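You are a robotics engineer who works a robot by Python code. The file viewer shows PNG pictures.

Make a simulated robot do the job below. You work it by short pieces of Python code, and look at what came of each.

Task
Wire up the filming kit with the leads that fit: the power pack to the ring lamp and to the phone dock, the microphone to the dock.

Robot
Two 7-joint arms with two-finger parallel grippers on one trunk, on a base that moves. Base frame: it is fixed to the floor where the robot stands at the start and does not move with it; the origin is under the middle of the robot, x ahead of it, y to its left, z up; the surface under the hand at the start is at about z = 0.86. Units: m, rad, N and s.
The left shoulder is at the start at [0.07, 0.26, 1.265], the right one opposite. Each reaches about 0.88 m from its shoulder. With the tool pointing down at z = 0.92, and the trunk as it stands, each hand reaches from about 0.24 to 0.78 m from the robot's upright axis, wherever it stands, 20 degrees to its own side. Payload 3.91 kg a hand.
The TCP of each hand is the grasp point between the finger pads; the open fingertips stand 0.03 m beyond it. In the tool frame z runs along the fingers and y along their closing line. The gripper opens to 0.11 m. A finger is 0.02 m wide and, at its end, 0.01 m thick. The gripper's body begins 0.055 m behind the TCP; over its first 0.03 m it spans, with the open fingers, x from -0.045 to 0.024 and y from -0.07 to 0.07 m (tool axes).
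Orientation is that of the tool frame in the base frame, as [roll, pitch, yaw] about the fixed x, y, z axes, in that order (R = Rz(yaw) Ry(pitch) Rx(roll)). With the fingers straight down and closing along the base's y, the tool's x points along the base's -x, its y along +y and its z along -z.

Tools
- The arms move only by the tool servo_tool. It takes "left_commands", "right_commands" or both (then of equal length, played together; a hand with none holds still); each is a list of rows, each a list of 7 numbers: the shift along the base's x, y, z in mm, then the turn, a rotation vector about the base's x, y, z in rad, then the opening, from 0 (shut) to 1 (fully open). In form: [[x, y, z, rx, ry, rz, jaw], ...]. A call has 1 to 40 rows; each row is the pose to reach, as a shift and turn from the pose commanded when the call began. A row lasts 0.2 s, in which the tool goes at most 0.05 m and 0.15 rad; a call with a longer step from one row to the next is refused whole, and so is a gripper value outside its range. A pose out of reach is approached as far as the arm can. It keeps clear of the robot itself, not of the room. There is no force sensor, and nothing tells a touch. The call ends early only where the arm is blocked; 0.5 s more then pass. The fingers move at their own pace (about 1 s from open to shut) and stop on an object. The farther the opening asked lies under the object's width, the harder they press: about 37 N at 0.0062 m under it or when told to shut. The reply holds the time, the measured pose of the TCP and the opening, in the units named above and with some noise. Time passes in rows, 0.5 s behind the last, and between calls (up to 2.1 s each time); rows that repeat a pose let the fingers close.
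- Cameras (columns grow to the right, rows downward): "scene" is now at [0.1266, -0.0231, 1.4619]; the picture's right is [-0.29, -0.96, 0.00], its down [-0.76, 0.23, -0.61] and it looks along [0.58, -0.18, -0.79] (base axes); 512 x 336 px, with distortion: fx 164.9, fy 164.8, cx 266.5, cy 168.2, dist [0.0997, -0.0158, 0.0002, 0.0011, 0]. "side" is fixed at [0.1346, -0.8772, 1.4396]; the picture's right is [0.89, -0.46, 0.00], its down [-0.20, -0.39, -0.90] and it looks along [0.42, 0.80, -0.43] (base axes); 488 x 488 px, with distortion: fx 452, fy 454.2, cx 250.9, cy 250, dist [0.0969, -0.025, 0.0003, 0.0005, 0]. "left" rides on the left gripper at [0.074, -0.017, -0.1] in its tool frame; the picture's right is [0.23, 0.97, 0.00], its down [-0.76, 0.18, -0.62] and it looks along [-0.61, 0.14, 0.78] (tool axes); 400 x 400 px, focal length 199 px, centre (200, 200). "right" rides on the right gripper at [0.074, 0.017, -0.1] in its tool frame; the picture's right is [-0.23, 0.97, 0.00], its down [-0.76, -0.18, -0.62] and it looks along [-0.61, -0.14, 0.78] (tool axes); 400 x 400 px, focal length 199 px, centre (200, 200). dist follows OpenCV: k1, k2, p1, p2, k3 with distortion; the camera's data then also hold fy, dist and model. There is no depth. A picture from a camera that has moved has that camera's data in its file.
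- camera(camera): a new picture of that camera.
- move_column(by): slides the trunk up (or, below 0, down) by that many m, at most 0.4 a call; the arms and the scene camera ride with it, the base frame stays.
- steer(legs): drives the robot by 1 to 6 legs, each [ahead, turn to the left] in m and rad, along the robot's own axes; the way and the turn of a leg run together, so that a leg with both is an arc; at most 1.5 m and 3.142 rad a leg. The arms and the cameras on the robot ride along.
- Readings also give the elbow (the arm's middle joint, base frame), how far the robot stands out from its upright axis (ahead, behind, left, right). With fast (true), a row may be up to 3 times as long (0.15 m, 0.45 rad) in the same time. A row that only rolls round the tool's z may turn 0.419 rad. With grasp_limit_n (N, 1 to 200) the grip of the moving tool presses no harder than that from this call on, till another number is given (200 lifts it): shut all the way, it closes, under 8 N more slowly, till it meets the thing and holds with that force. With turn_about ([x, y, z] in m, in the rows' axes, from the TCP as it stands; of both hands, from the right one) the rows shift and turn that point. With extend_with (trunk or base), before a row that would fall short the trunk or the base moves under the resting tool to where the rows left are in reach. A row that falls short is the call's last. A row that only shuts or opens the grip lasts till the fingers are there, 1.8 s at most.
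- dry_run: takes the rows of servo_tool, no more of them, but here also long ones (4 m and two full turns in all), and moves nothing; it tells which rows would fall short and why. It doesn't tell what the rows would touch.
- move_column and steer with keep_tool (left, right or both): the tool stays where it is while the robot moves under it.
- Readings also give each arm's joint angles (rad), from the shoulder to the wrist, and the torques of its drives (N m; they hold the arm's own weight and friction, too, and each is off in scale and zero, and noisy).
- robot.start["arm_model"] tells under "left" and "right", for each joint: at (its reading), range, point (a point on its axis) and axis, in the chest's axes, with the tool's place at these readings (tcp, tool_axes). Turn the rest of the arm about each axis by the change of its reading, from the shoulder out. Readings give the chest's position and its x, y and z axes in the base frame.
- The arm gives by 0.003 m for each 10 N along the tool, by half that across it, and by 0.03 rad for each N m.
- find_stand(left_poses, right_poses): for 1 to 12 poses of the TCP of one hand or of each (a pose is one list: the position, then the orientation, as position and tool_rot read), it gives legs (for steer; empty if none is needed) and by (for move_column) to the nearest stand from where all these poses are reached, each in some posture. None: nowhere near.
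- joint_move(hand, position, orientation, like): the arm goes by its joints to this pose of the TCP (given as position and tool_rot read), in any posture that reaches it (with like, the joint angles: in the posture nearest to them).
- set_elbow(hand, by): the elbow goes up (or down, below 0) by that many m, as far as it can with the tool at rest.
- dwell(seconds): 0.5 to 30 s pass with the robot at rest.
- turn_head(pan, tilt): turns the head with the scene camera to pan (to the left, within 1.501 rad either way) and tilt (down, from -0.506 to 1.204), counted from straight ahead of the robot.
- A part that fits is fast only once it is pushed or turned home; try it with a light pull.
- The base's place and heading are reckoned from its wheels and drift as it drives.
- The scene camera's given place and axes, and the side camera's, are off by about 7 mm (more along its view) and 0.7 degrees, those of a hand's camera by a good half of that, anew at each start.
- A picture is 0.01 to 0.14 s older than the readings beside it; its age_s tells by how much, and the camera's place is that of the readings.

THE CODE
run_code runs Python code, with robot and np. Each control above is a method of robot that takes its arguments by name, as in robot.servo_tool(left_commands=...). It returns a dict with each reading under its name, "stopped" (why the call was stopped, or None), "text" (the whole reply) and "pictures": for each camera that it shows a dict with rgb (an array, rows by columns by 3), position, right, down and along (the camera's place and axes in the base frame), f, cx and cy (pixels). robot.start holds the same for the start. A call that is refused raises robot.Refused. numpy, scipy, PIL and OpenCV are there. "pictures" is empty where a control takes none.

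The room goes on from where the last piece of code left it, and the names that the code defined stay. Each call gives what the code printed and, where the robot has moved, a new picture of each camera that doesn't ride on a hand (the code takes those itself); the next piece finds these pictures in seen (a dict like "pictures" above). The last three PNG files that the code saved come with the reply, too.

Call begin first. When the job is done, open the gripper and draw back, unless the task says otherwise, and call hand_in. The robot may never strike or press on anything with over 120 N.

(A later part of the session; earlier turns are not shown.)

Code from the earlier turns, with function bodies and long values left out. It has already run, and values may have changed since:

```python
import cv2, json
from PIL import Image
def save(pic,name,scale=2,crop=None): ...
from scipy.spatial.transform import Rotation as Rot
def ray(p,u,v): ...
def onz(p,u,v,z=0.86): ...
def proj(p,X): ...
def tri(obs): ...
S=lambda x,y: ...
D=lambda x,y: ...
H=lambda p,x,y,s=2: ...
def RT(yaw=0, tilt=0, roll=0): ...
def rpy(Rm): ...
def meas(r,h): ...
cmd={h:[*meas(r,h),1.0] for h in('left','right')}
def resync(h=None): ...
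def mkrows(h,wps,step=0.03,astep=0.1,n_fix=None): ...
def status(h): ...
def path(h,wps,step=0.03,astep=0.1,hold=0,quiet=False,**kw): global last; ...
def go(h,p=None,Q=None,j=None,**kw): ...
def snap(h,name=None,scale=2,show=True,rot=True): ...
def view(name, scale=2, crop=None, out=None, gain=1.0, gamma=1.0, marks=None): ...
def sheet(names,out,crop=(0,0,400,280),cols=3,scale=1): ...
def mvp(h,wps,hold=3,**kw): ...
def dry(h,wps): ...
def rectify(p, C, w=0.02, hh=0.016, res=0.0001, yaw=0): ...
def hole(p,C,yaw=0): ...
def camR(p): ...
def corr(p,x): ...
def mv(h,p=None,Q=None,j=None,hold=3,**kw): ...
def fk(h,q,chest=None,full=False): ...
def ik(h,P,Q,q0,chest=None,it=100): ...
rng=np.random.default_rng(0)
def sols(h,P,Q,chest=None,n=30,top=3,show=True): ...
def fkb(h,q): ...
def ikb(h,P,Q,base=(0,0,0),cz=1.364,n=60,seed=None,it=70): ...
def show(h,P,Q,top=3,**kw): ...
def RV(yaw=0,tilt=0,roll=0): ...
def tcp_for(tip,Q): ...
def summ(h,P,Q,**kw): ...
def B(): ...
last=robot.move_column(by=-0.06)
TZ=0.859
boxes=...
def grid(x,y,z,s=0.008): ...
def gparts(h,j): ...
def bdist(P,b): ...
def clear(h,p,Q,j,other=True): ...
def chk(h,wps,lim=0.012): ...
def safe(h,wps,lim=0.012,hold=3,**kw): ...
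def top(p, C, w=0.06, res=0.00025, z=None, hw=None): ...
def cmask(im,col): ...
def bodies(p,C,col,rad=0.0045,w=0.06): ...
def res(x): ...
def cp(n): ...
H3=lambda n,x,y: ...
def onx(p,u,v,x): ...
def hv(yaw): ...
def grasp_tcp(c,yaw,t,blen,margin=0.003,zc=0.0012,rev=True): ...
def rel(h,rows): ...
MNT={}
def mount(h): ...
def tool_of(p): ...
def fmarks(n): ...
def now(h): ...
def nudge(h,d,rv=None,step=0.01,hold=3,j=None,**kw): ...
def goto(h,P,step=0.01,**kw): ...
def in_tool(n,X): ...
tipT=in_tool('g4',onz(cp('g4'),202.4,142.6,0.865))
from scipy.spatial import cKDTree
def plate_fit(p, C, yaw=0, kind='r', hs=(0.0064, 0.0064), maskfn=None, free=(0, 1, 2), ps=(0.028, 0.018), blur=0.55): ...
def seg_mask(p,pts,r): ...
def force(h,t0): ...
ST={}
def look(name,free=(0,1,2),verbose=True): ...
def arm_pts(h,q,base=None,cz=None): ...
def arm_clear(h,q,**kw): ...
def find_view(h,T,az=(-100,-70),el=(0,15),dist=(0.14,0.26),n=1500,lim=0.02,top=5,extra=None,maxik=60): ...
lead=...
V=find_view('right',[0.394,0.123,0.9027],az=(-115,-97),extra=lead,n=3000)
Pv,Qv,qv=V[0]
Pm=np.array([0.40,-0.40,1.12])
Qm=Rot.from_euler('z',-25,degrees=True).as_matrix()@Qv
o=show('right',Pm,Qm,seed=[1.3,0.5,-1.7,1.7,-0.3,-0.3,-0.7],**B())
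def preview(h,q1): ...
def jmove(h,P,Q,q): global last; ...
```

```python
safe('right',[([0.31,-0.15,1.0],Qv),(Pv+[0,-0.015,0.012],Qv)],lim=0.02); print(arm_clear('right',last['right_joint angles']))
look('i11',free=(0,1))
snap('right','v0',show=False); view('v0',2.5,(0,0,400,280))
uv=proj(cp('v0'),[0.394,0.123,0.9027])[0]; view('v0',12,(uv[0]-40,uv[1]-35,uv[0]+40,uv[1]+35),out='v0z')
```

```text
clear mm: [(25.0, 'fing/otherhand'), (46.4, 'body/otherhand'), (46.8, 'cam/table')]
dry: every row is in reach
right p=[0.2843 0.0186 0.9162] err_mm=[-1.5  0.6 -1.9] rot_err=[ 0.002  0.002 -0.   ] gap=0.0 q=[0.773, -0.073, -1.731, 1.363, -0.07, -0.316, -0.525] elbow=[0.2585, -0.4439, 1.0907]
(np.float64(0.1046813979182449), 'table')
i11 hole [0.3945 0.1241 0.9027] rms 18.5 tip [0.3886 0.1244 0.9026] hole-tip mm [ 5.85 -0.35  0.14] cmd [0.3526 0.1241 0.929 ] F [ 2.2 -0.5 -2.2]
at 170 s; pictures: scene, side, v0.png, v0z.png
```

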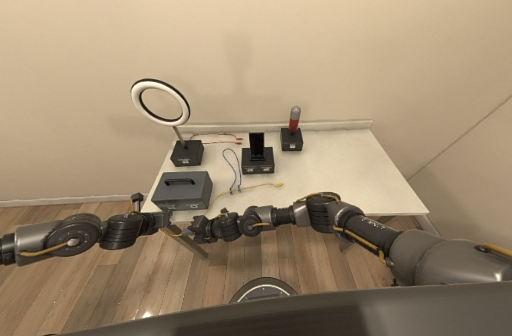

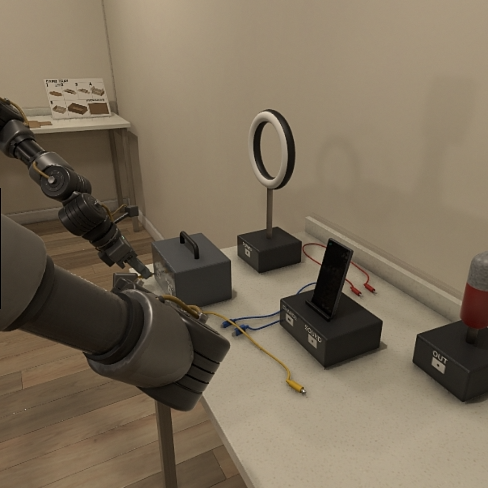

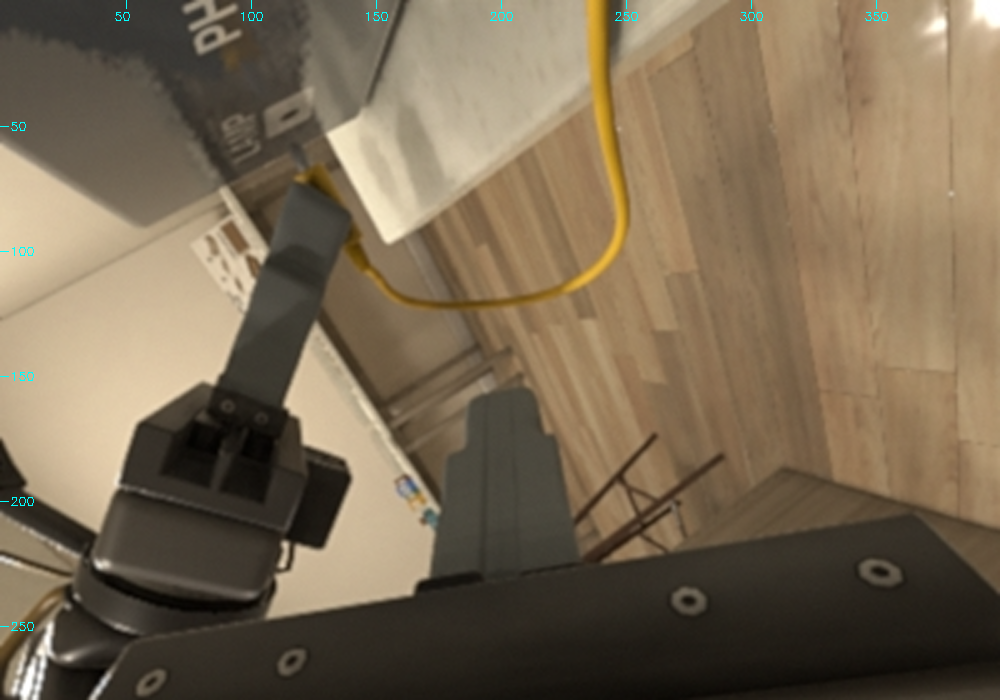

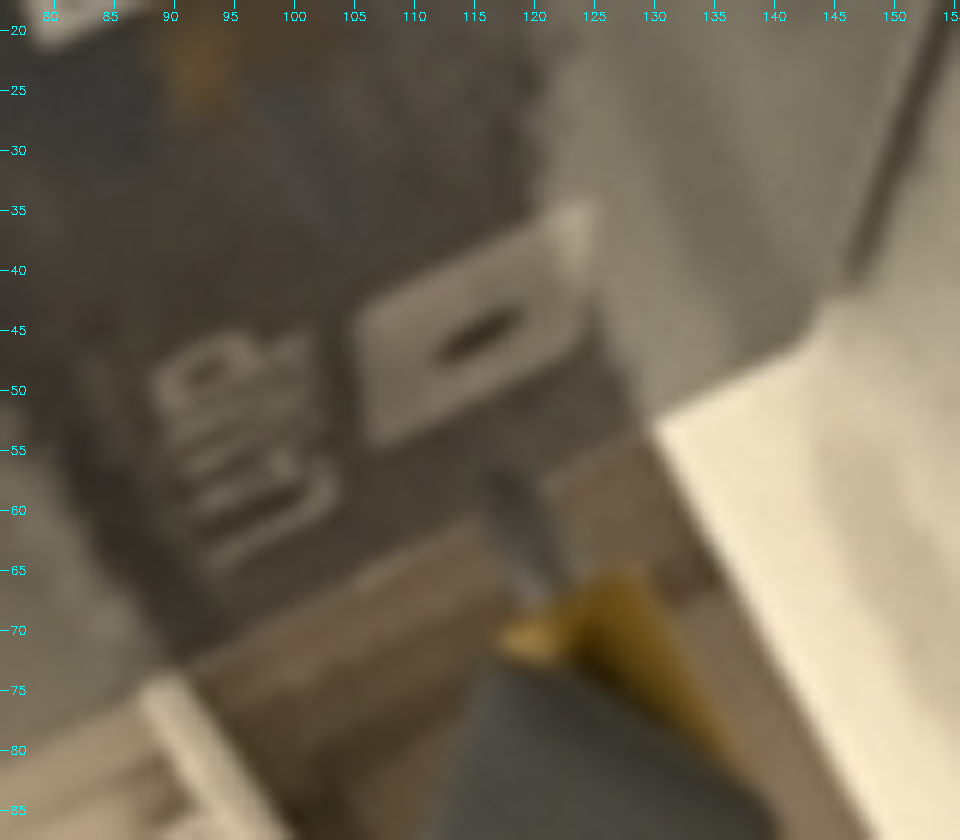

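```python
def sideview(n,C,out='side',w=0.03,hh=0.018,res=0.00006,gain=1.6,gamma=0.8,save_=True,yaw=0):
    p=cp(n); a=np.arange(-w*1.3,w*0.5,res); b=np.arange(-hh,hh,res); A,Bb=np.meshgrid(a,b)
    X=np.array(C)+A[...,None]*np.array([np.cos(yaw),np.sin(yaw),0])-Bb[...,None]*np.array([0,0,1.])
    uv=proj(p,X.reshape(-1,3)).reshape(*A.shape,2).astype(np.float32)
    im=cv2.remap(p['rgb'],uv[...,0],uv[...,1],cv2.INTER_LANCZOS4); raw=im.copy()
    im=np.clip(255*gain*(im/255.)**gamma,0,255).astype(np.uint8)
    for k in range(-int(hh*1000)+1,int(hh*1000)):
        Y=int(round((hh-k/1000)/res)); cv2.line(im,(0,Y),(14 if k%5==0 else 6,Y),(0,255,255),1)
        if k%5==0: cv2.putText(im,str(k),(16,Y+4),0,0.4,(0,255,255),1)
    Y=int(round(hh/res))
    for x in range(40,im.shape[1],16): cv2.line(im,(x,Y),(x+3,Y),(255,0,255),1)
    for k in range(-int(w*1300)+1,int(w*500)):
        Xx=int(round((w*1.3+k/1000)/res)); cv2.line(im,(Xx,0),(Xx,14 if k%5==0 else 6),(0,255,255),1)
        if k%5==0: cv2.putText(im,str(k),(Xx-8,26),0,0.4,(0,255,255),1)
    if save_: Image.fromarray(im).save(out+'.png')
    return im,raw,a,b
def ony(p,u,v,y):
    o,d=ray(p,u,v); return o+d*(y-o[1])/d[1]
Cv=ony(cp('v0'),115.6,45.3,0.124); Cv2,e=plate_fit(cp('v0'),Cv,free=(0,2),blur=1.1); print(Cv,Cv2,e)
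_=sideview('v0',Cv2)
```

```text
[0.3991 0.124  0.8997] [0.3997 0.124  0.8955] 19.371197100046714
at 170 s; pictures: side.png
```

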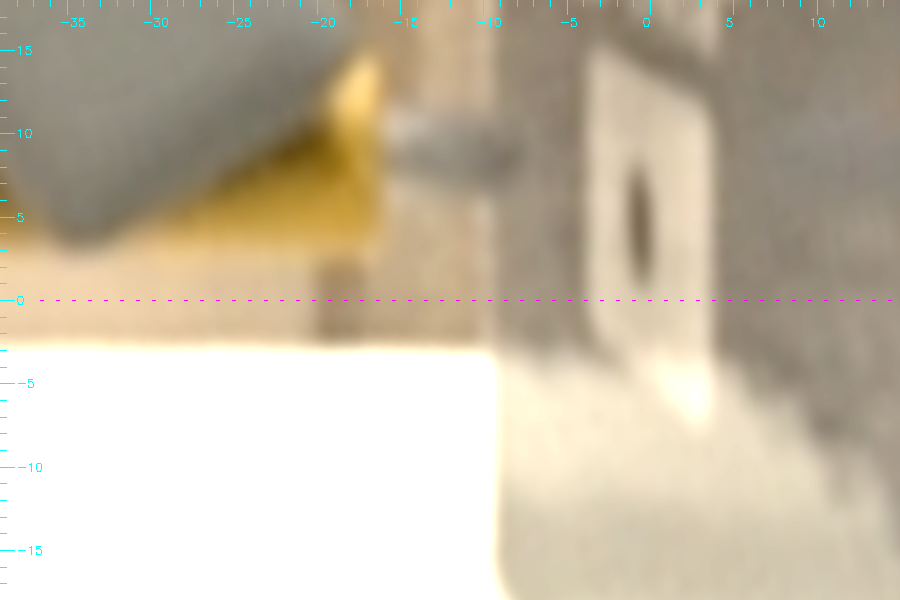

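```python
nudge('left',[0.003,0,-0.0045],step=0.002)
ST['tip']=tipT.copy(); ST['C'][2]-=0.0045
look('i12',free=(0,1)); snap('right','v1',show=False)
view('v1',12,(85,25,145,85),out='v0z',gain=1.5,gamma=0.8)
Cv=ony(cp('v1'),115.6,45.3,0.124); _=sideview('v1',Cv,gain=1.4)
view('i12',12,(175,110,230,170))
```

```text
i12 hole [0.3958 0.1216 0.8982] rms 14.4 tip [0.3913 0.1228 0.8983] hole-tip mm [ 4.49 -1.27 -0.07] cmd [0.3556 0.1241 0.9245] F [ 3.1 -0.9 -3.9]
at 172 s; pictures: scene, side, v0z.png, side.png, i12.png
```

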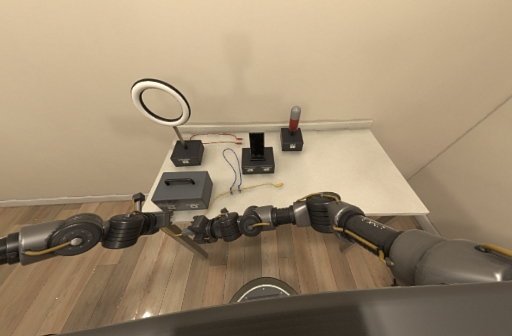

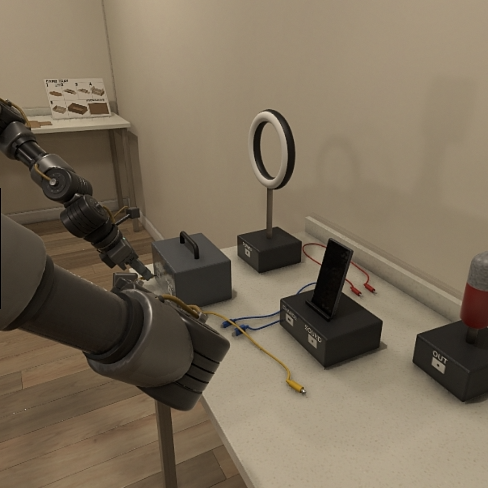

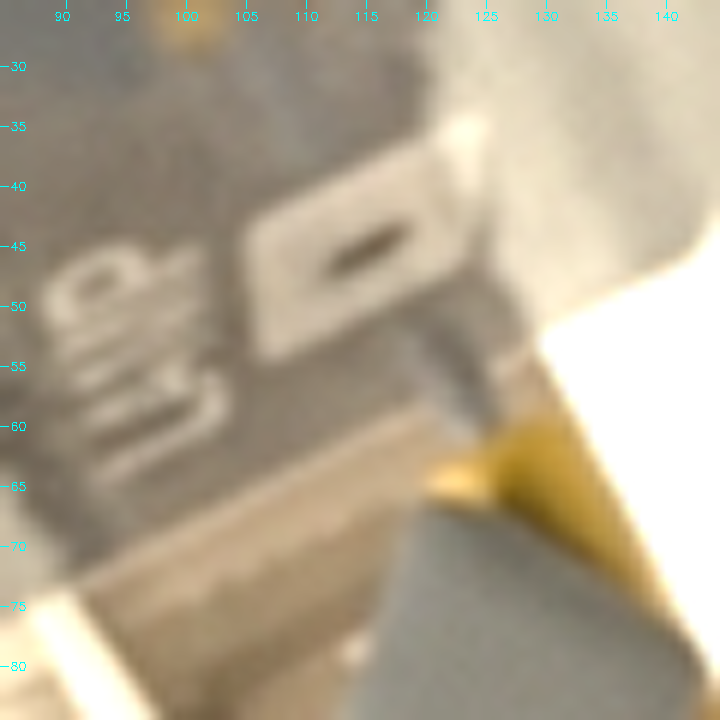

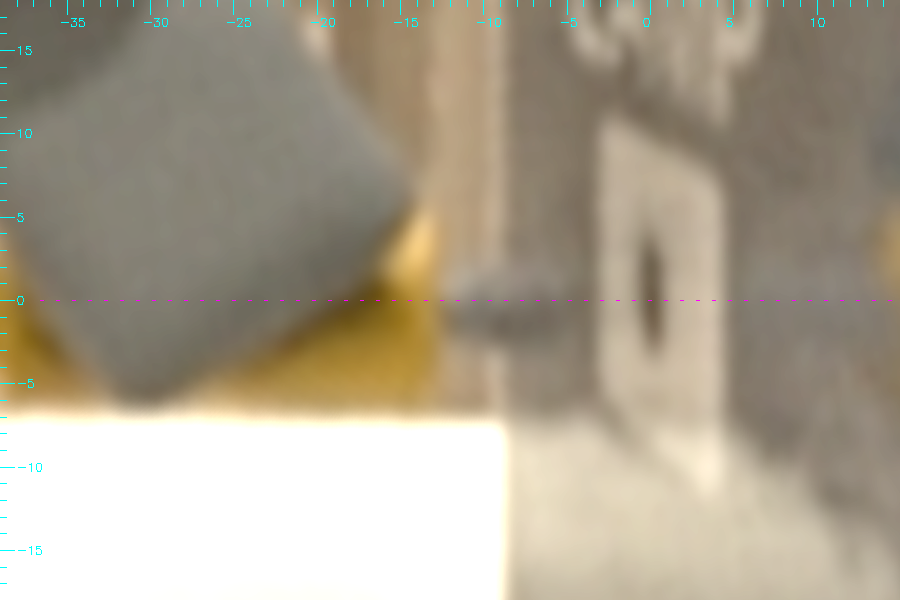

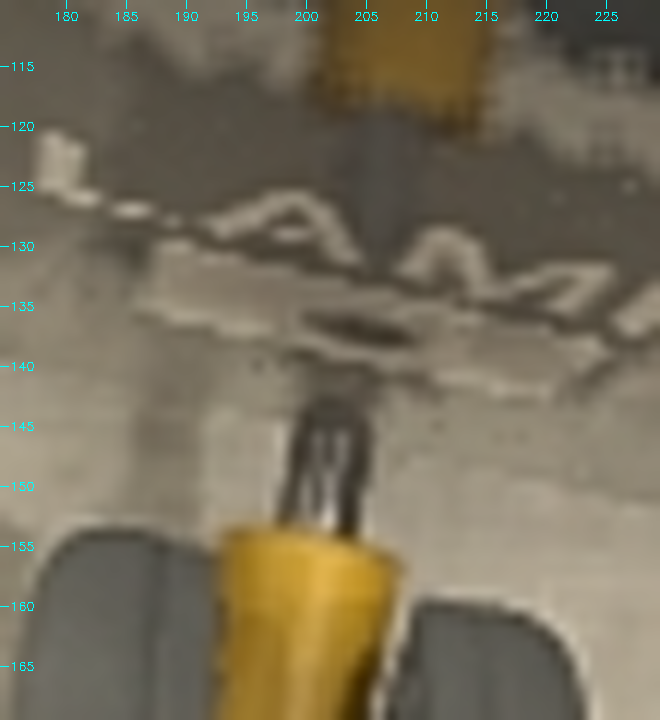

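```python
def both(n,Cv,free=(0,1),crop=(175,115,230,170),gain=1.4,**kw):
    look(n,free=free); o='right' if ST['h']=='left' else 'left'; snap(o,n+'v',show=False)
    im=sideview(n+'v',Cv,gain=gain,save_=False,w=0.022,hh=0.0165,res=0.00005,**kw)[0]
    view(n,12,crop,out='tmp'); a=np.array(Image.open('tmp.png')); import os; os.remove('tmp.png')
    Hh=max(a.shape[0],im.shape[0]); pad=lambda z:np.pad(z,((0,Hh-z.shape[0]),(0,0),(0,0)))
    Image.fromarray(np.hstack([pad(a),pad(im)])).save(n+'.png')
nudge('left',[0.003,-0.001,0.0006],step=0.002); both('i13',Cv)
```

```text
i13 hole [0.3958 0.1233 0.8982] rms 14.4 tip [0.3949 0.1238 0.8989] hole-tip mm [ 0.93 -0.47 -0.75] cmd [0.3586 0.1231 0.9251] F [ 2.3 -0.4 -1.5]
at 173 s; pictures: scene, side, i13.png
```

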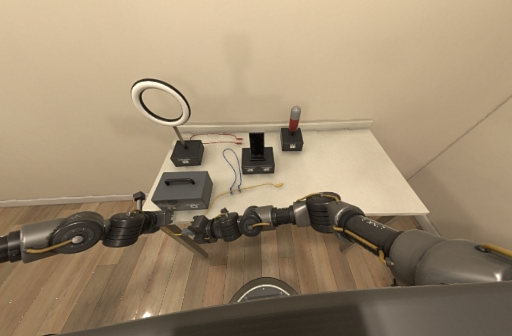

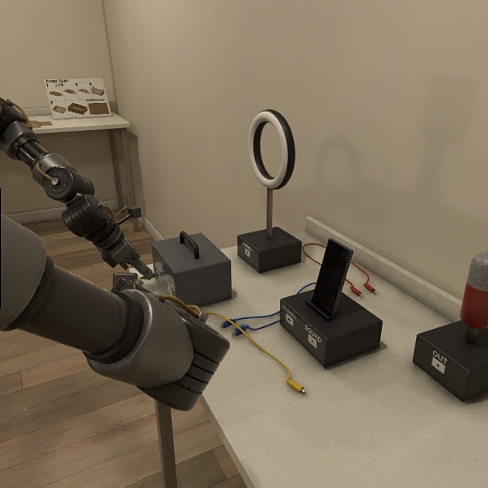

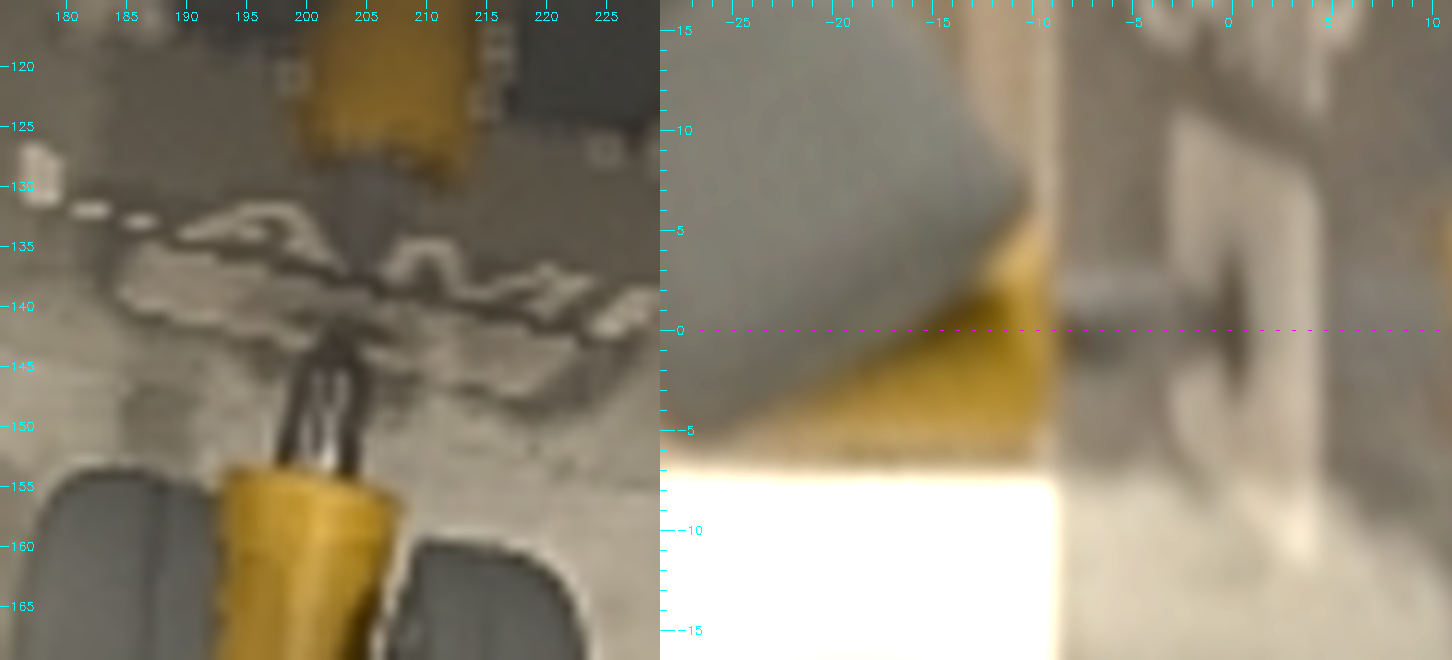

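```python
ST['t0']=np.array(last['left_joint torques'])
nudge('left',[0.0025,-0.0002,-0.0002],step=0.001); both('i14',Cv)
nudge('left',[0.0025,0,0],step=0.001); both('i15',Cv)
```

```text
i14 hole [0.3963 0.1234 0.8982] rms 14.8 tip [0.397  0.1231 0.8977] hole-tip mm [-0.67  0.26  0.47] cmd [0.3611 0.1229 0.9249] F [ 2.1 -2.3 -1.8]
i15 hole [0.3962 0.1232 0.8982] rms 11.1 tip [0.3986 0.1234 0.8989] hole-tip mm [-2.37 -0.22 -0.66] cmd [0.3636 0.1229 0.9249] F [ 4.7 -0.8 -1.7]
at 175 s; pictures: scene, side, i14.png, i15.png
```

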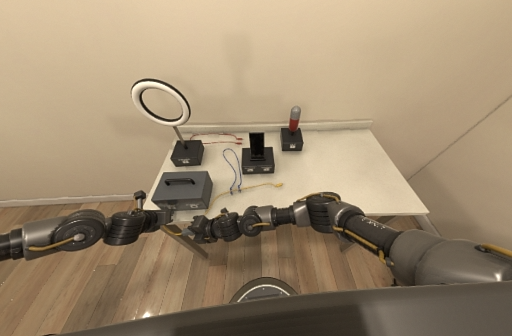

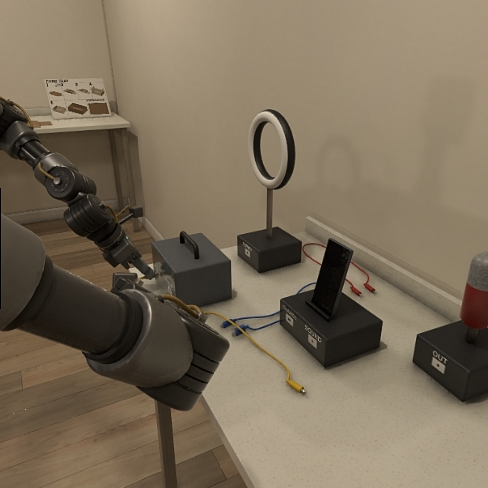

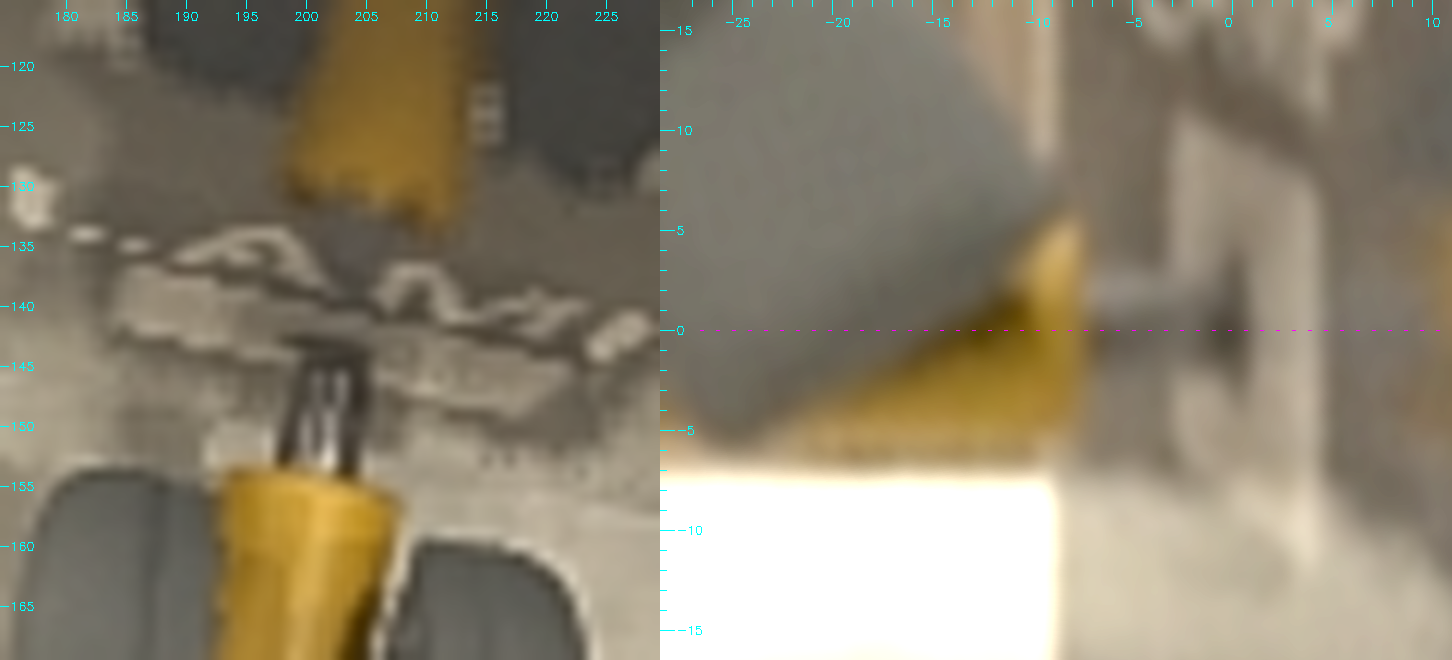

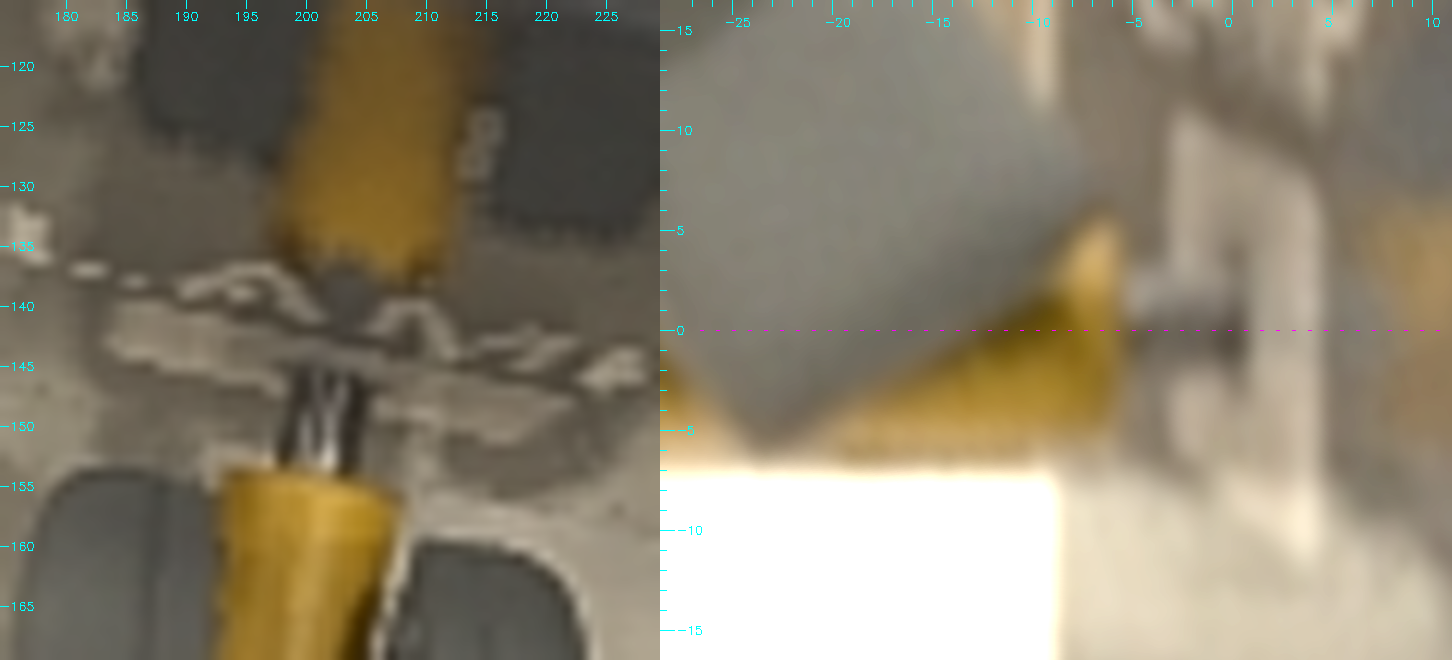

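```python
nudge('left',[0.003,0,-0.0002],step=0.001); both('i16',Cv)
nudge('left',[0.003,0,0],step=0.001); both('i17',Cv)
```

```text
i16 hole [0.3963 0.124  0.8982] rms 11.2 tip [0.4001 0.1241 0.8989] hole-tip mm [-3.78 -0.05 -0.68] cmd [0.3666 0.1229 0.9247] F [ 6.3 -2.6 -1.8]
i17 hole [0.3958 0.1231 0.8982] rms 12.1 tip [0.4011 0.1229 0.8979] hole-tip mm [-5.3   0.21  0.26] cmd [0.3696 0.1229 0.9247] F [10.3 -3.  -2. ]
at 178 s; pictures: scene, side, i16.png, i17.png
```

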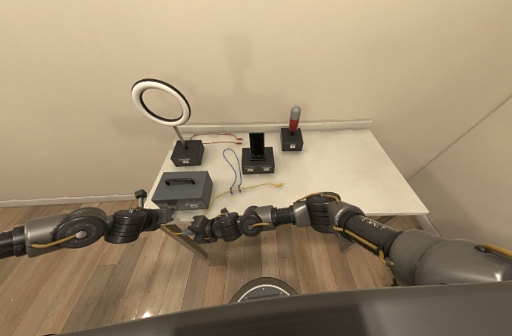

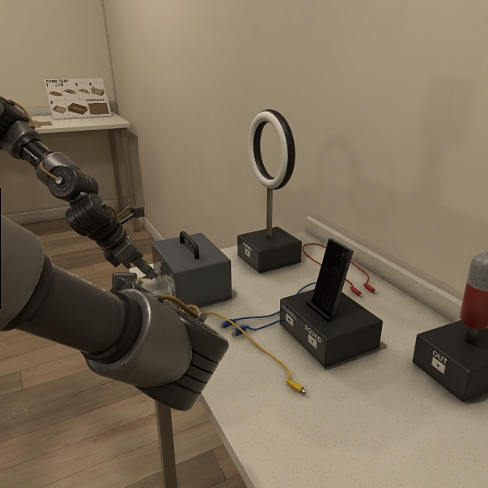

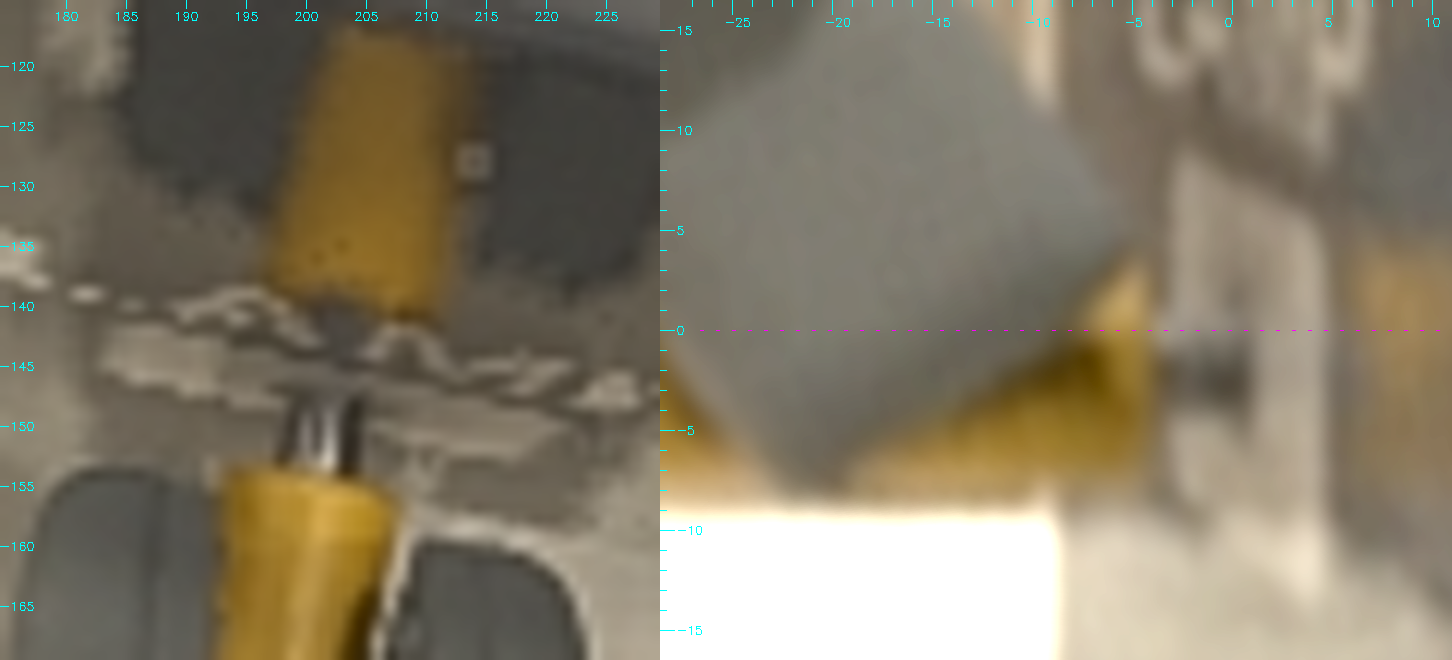

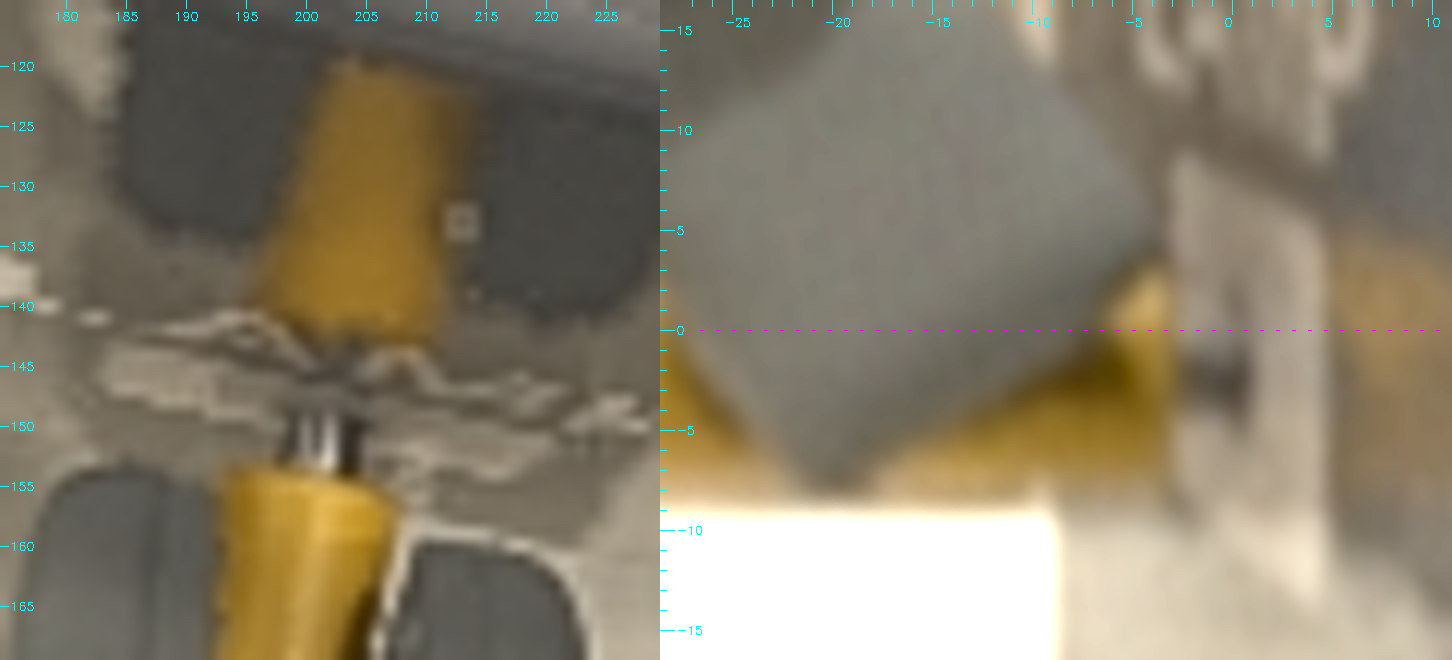

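```python
nudge('left',[0.003,0.0003,0],step=0.001); both('i18',Cv)
nudge('left',[0.003,0,0],step=0.001); both('i19',Cv)
```

```text
i18 hole [0.3954 0.1246 0.8982] rms 9.1 tip [0.405  0.1241 0.8991] hole-tip mm [-9.59  0.46 -0.88] cmd [0.3726 0.1232 0.9247] F [ 9.5 -1.2 -1.8]
i19 hole [0.3952 0.1246 0.8982] rms 13.4 tip [0.4053 0.124  0.8995] hole-tip mm [-10.09   0.59  -1.3 ] cmd [0.3756 0.1232 0.9247] F [13.2 -1.  -2.4]
at 181 s; pictures: scene, side, i18.png, i19.png
```

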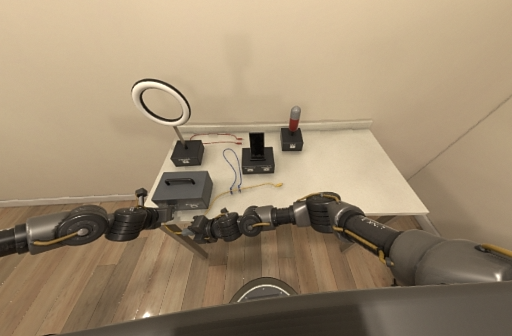

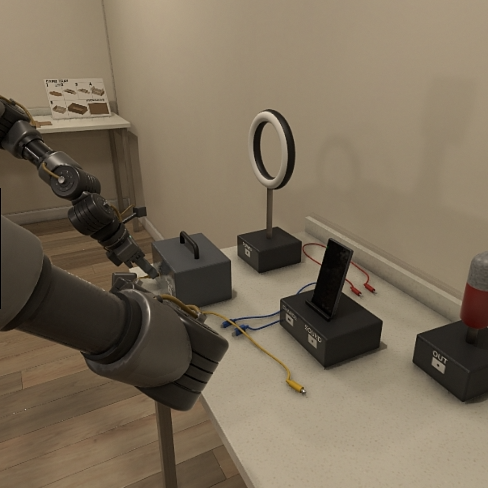

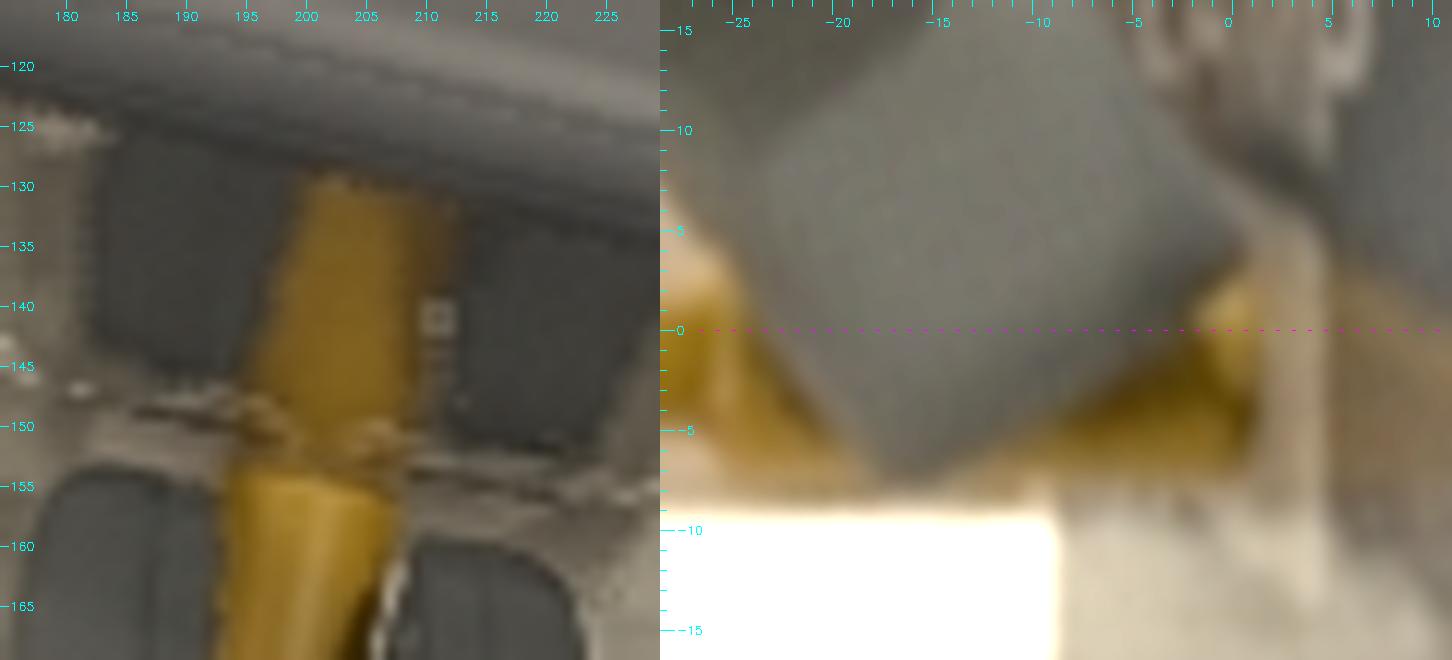

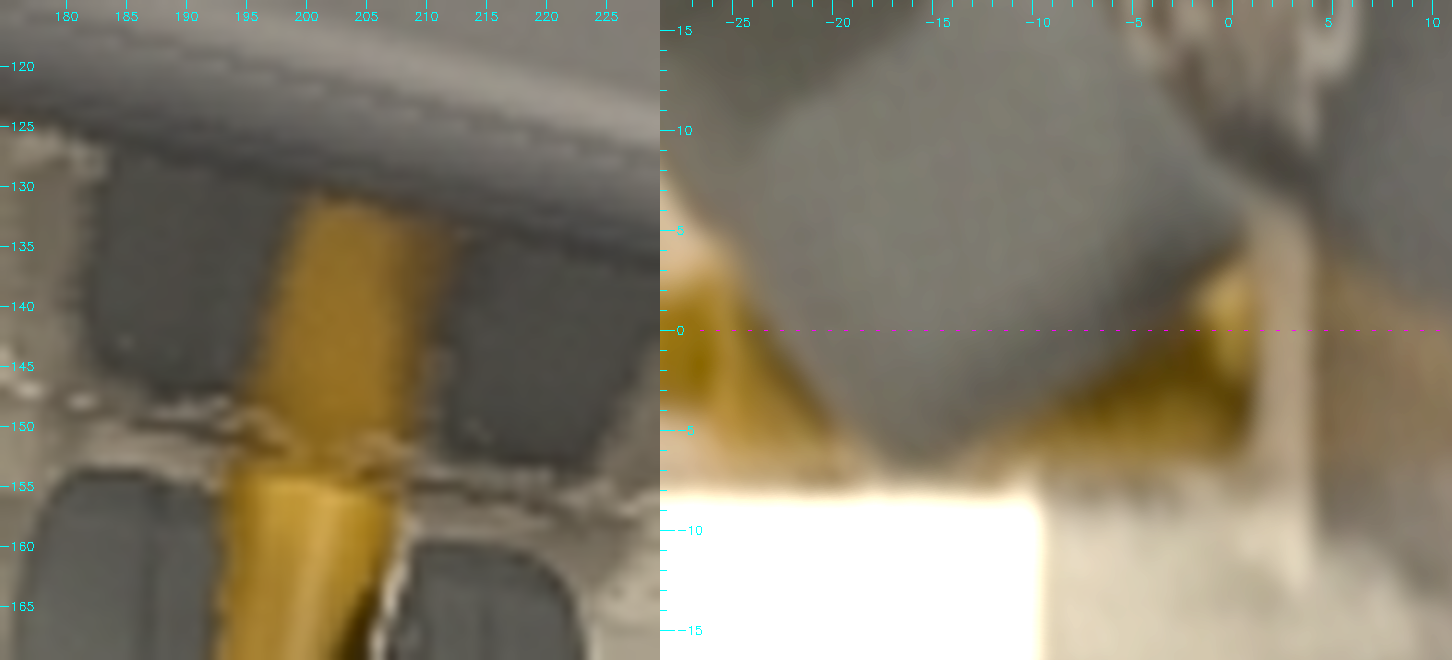

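```python
nudge('left',[-0.0065,0,0],step=0.002); look('i20',free=(0,1))
nudge('left',[-0.0025,0,0],step=0.001); both('i21',Cv)
nudge('left',[0.004,0,0],step=0.001); look('i22',free=(0,1))
```

```text
i20 hole [0.3952 0.1229 0.8982] rms 13.3 tip [0.4057 0.1222 0.8983] hole-tip mm [-10.48   0.65  -0.09] cmd [0.3691 0.1232 0.9247] F [ 1.3  0.2 -0.8]
i21 hole [0.3945 0.123  0.8982] rms 13.8 tip [0.405  0.1223 0.8982] hole-tip mm [-10.42   0.72   0.01] cmd [0.3666 0.1232 0.9247] F [-3.  -2.2 -1.3]
i22 hole [0.3961 0.1239 0.8982] rms 12.0 tip [0.4063 0.1233 0.8986] hole-tip mm [-10.11   0.56  -0.44] cmd [0.3706 0.1232 0.9247] F [ 4.1 -0.1 -1.7]
at 185 s; pictures: scene, side, i21.png
```

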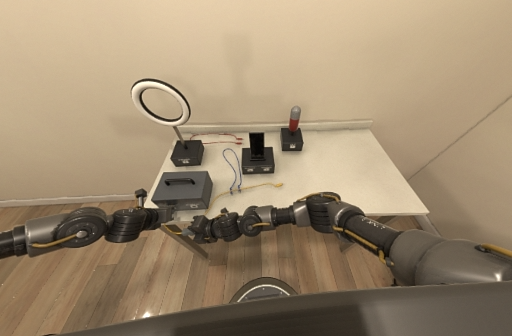

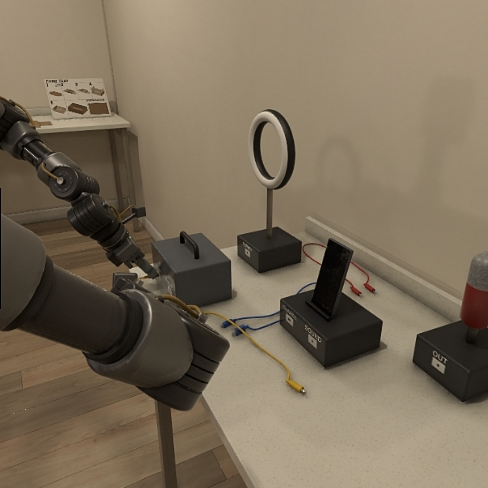

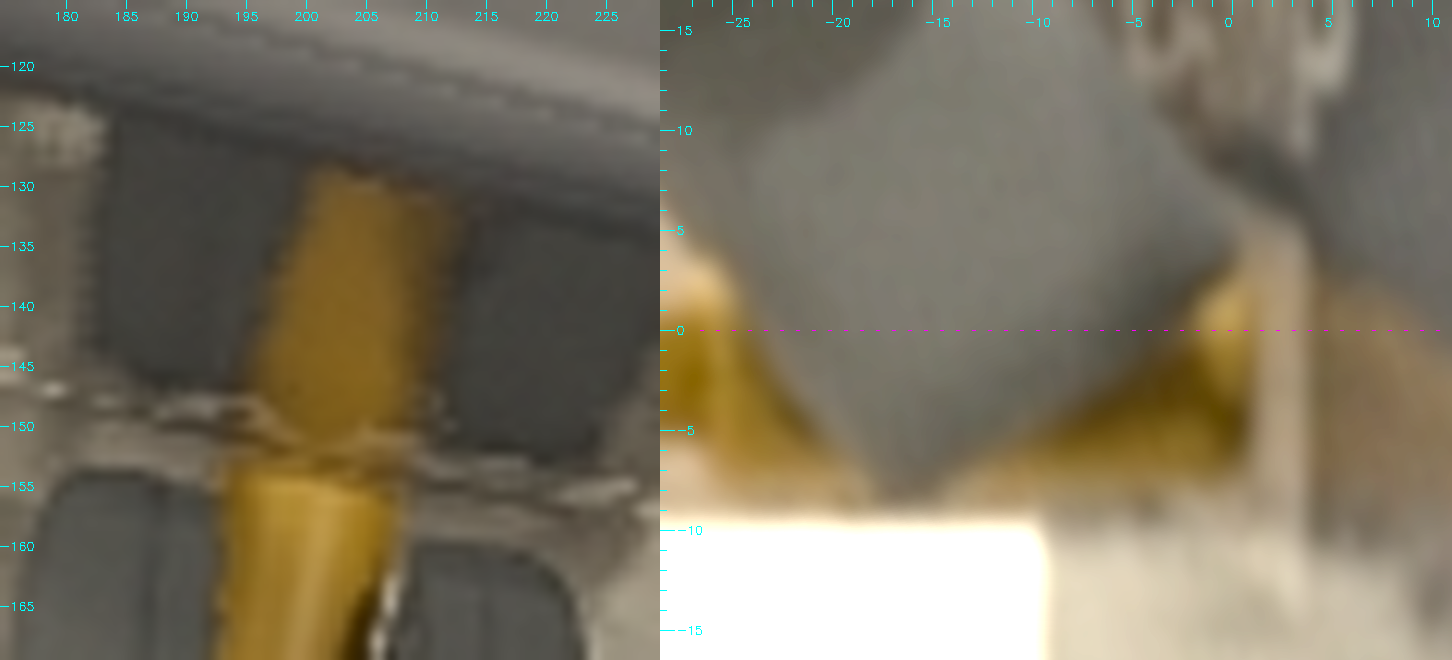

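```python
nudge('left',[-0.0015,0,0],step=0.001)
go('left',None,None,0.3,hold=2,quiet=True)
nudge('left',[-0.012,0,0.035],step=0.008); snap('left','j0',show=False); snap('right','j0v',show=False)
view('j0',6,(140,80,280,200)); _=sideview('j0v',Cv,gain=1.4,w=0.04,res=0.00008)
```

```text
at 189 s; pictures: scene, side, j0.png, side.png
```

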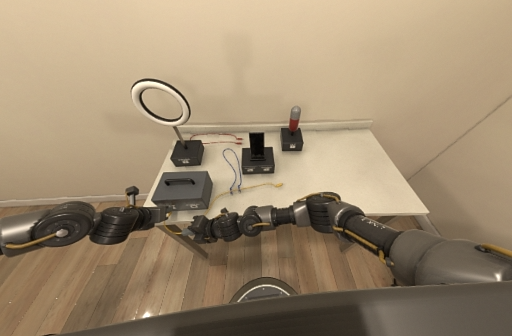

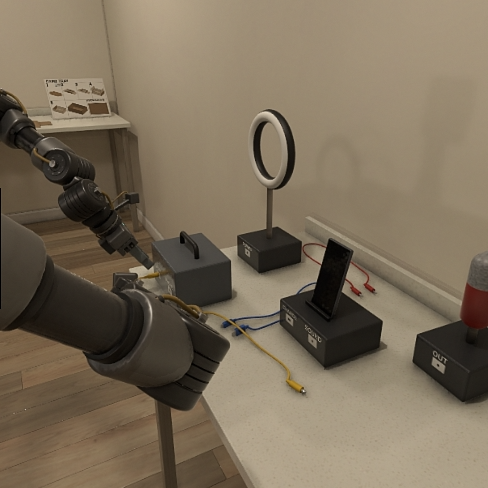

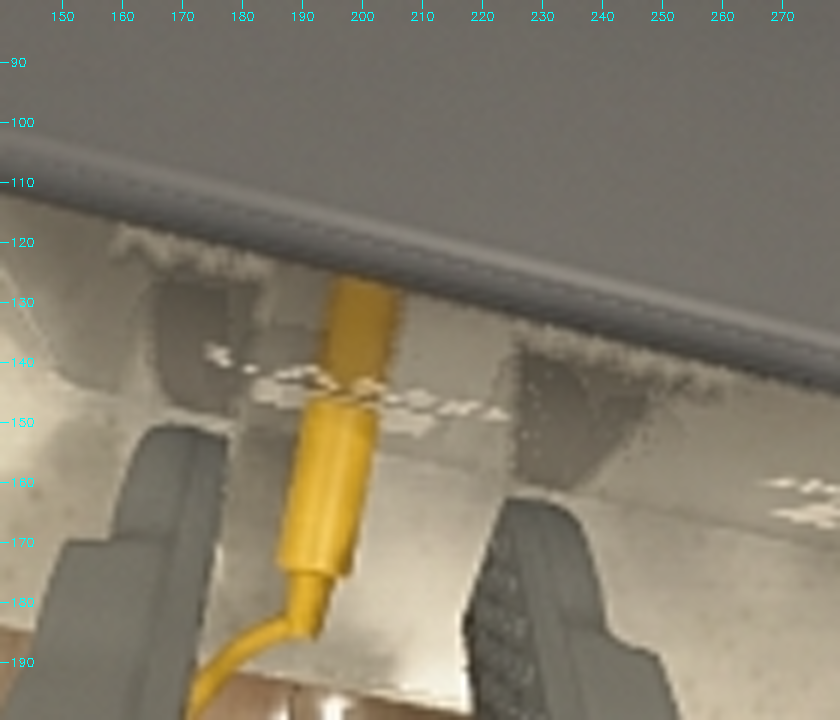

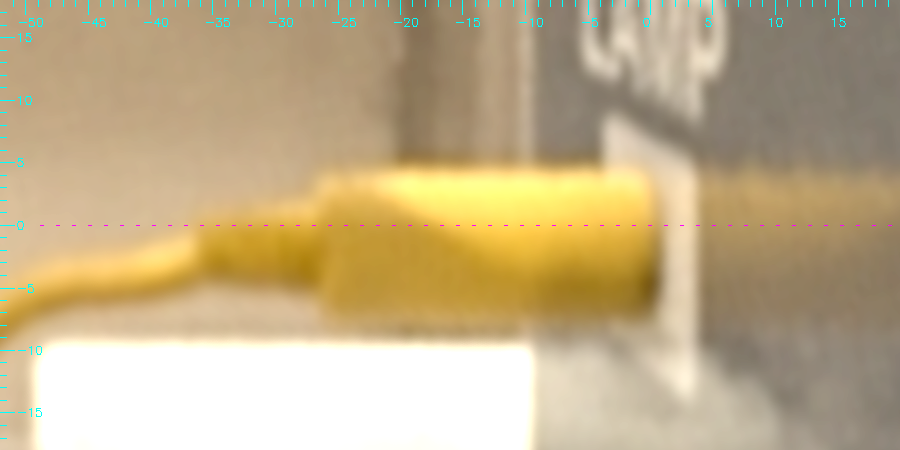

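```python
safe('right',[([0.28,-0.05,0.96],Qv),([0.31,-0.2,1.03],Qv),(Pm,Qm)],lim=0.015,hold=0)
safe('right',[([0.50,-0.62,1.12],Rot.from_euler('z',-55,degrees=True).as_matrix()@Qv)],hold=0)
from contextlib import contextmanager
@contextmanager
def pretend(h,P,Q,j,q=None):
    k=list(cmd[h]); kq=last[h+'_joint angles']
    if q is None: q=ikb(h,P,Q,seed=kq,**B())[0][1]
    cmd[h]=[np.array(P),Q,j]; last[h+'_joint angles']=list(q)
    try: yield q
    finally: cmd[h]=k; last[h+'_joint angles']=kq
Q25=RV(0,25); Pl=tcp_for([0.652-0.012,0.127,0.897],Q25)
print([(round(d,4),a,b) for d,a,b in clear('left',Pl+[-0.014,0,0],Q25,0.1)[:4]])
with pretend('left',Pl,Q25,0.1) as q:
    print(q); V2=find_view('right',[0.651,0.127,0.898],az=(-128,-98),el=(0,20),n=8000,lim=0.018,dist=(0.14,0.3))
```

```text
clear mm: [(48.7, 'fing/otherhand'), (55.2, 'cam/table'), (58.8, 'body/otherhand')]
dry: every row is in reach
right p=[ 0.3999 -0.4025  1.1174] err_mm=[-0.1 -2.5 -2.6] rot_err=[0.004 0.003 0.005] gap=0.0 q=[1.138, 1.077, -1.571, 2.288, -0.211, -0.361, -0.106] elbow=[0.1982, -0.8244, 1.2792]
clear mm: [(217.1, 'fing/phone'), (221.0, 'body/table'), (237.0, 'fing/table')]
dry: every row is in reach
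right p=[ 0.5014 -0.6205  1.1204] err_mm=[ 1.4 -0.5  0.4] rot_err=[ 0.006 -0.005  0.003] gap=0.0 q=[1.112, 1.347, -1.511, 2.009, -0.11, -0.272, 0.026] elbow=[0.1182, -0.871, 1.3132]
[(np.float64(0.0081), 'body', 'pack'), (np.float64(0.0159), 'back', 'pack'), (np.float64(0.016), 'cam', 'ring'), (np.float64(0.0169), 'fing', 'lampb')]
[ 1.303   0.5175 -1.8185  0.8861 -0.7232 -0.1093 -1.2041]
105 candidates
0 px/mm 1.00 clear 0.019 [-124.55   10.8     0.29  132.58   47.03] P [0.52  0.003 1.002] z [ 0.32  0.92 -0.24] x [ 0.23 -0.32 -0.92] m 0.26 [ 1.  -0.1 -1.6  0.9  0.1  0.1  0.8] elbow [ 0.31 -0.42  1.16] 0.086 phone
1 px/mm 0.96 clear 0.025 [-123.56   11.98    0.3   147.58   48.81] P [ 0.528 -0.004  1.008] z [ 0.36  0.9  -0.25] x [ 0.19 -0.33 -0.92] m 0.27 [ 1.1 -0.1 -1.8  0.9  0.2  0.1  1. ] elbow [ 0.32 -0.42  1.18] 0.083 phone
2 px/mm 0.91 clear 0.039 [-125.09   12.67    0.29  172.8    57.06] P [ 0.573 -0.027  1.006] z [ 0.46  0.86 -0.21] x [-0.36 -0.03 -0.93] m 0.26 [ 1.  -0.1 -1.7  0.7  0.2  0.1  1.5] elbow [ 0.31 -0.42  1.17] 0.056 phone
3 px/mm 0.91 clear 0.039 [-119.62   11.52    0.29  244.91   64.19] P [ 0.586 -0.035  1.002] z [ 0.62  0.73 -0.28] x [-0.03 -0.34 -0.94] m 0.26 [ 1.  -0.1 -1.7  0.8  0.2 -0.2  1.1] elbow [ 0.31 -0.42  1.17] 0.076 phone
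at 196 s; pictures: scene, side
```

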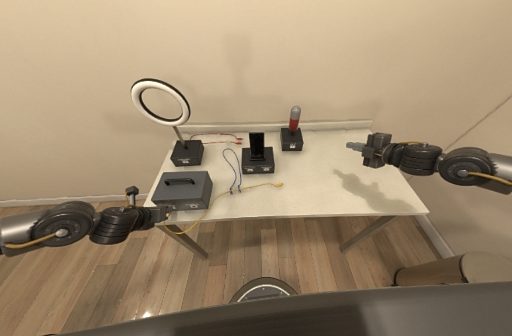

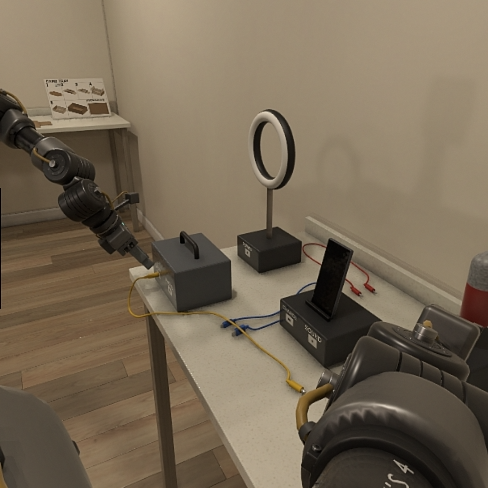

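```python
gB,QB=grasp_tcp([0.502,-0.3496,0.865],-72.5,25,0.028)
safe('left',[([0.33,0.11,1.02],RV(0,35)),([0.36,-0.08,1.06],RV(-25,30)),([0.46,-0.28,1.0],RV(-65,25)),(gB+[0,0,0.03],QB,0.33)],hold=4); snap('left','g0',show=False)
print(bodies(cp('g0'),[0.50,-0.35,0.865],'y',w=0.04)); print(now('left')[0],gB)
view('g0',4,(60,40,340,250))
```

```text
clear mm: [(17.0, 'fing/pack'), (31.2, 'fing/table'), (41.9, 'fing/dock')]
dry: every row is in reach
left p=[ 0.4975 -0.3386  0.9222] err_mm=[-1.3  0.8  0.6] rot_err=[-0.     0.002  0.002] gap=0.0367 q=[1.29, -0.101, -1.854, 0.993, -0.778, -0.012, -1.773] elbow=[0.3441, -0.0466, 1.2541]
[{'c': array([ 0.5011, -0.3454,  0.865 ]), 'ang': np.float64(106.54385738999271), 'size': array([11.9598, 30.7147]), 'uv': array([192.7702, 168.8363])}]
[ 0.4969 -0.3374  0.9233] [ 0.4988 -0.3394  0.8916]
at 201 s; pictures: scene, side, g0.png
```

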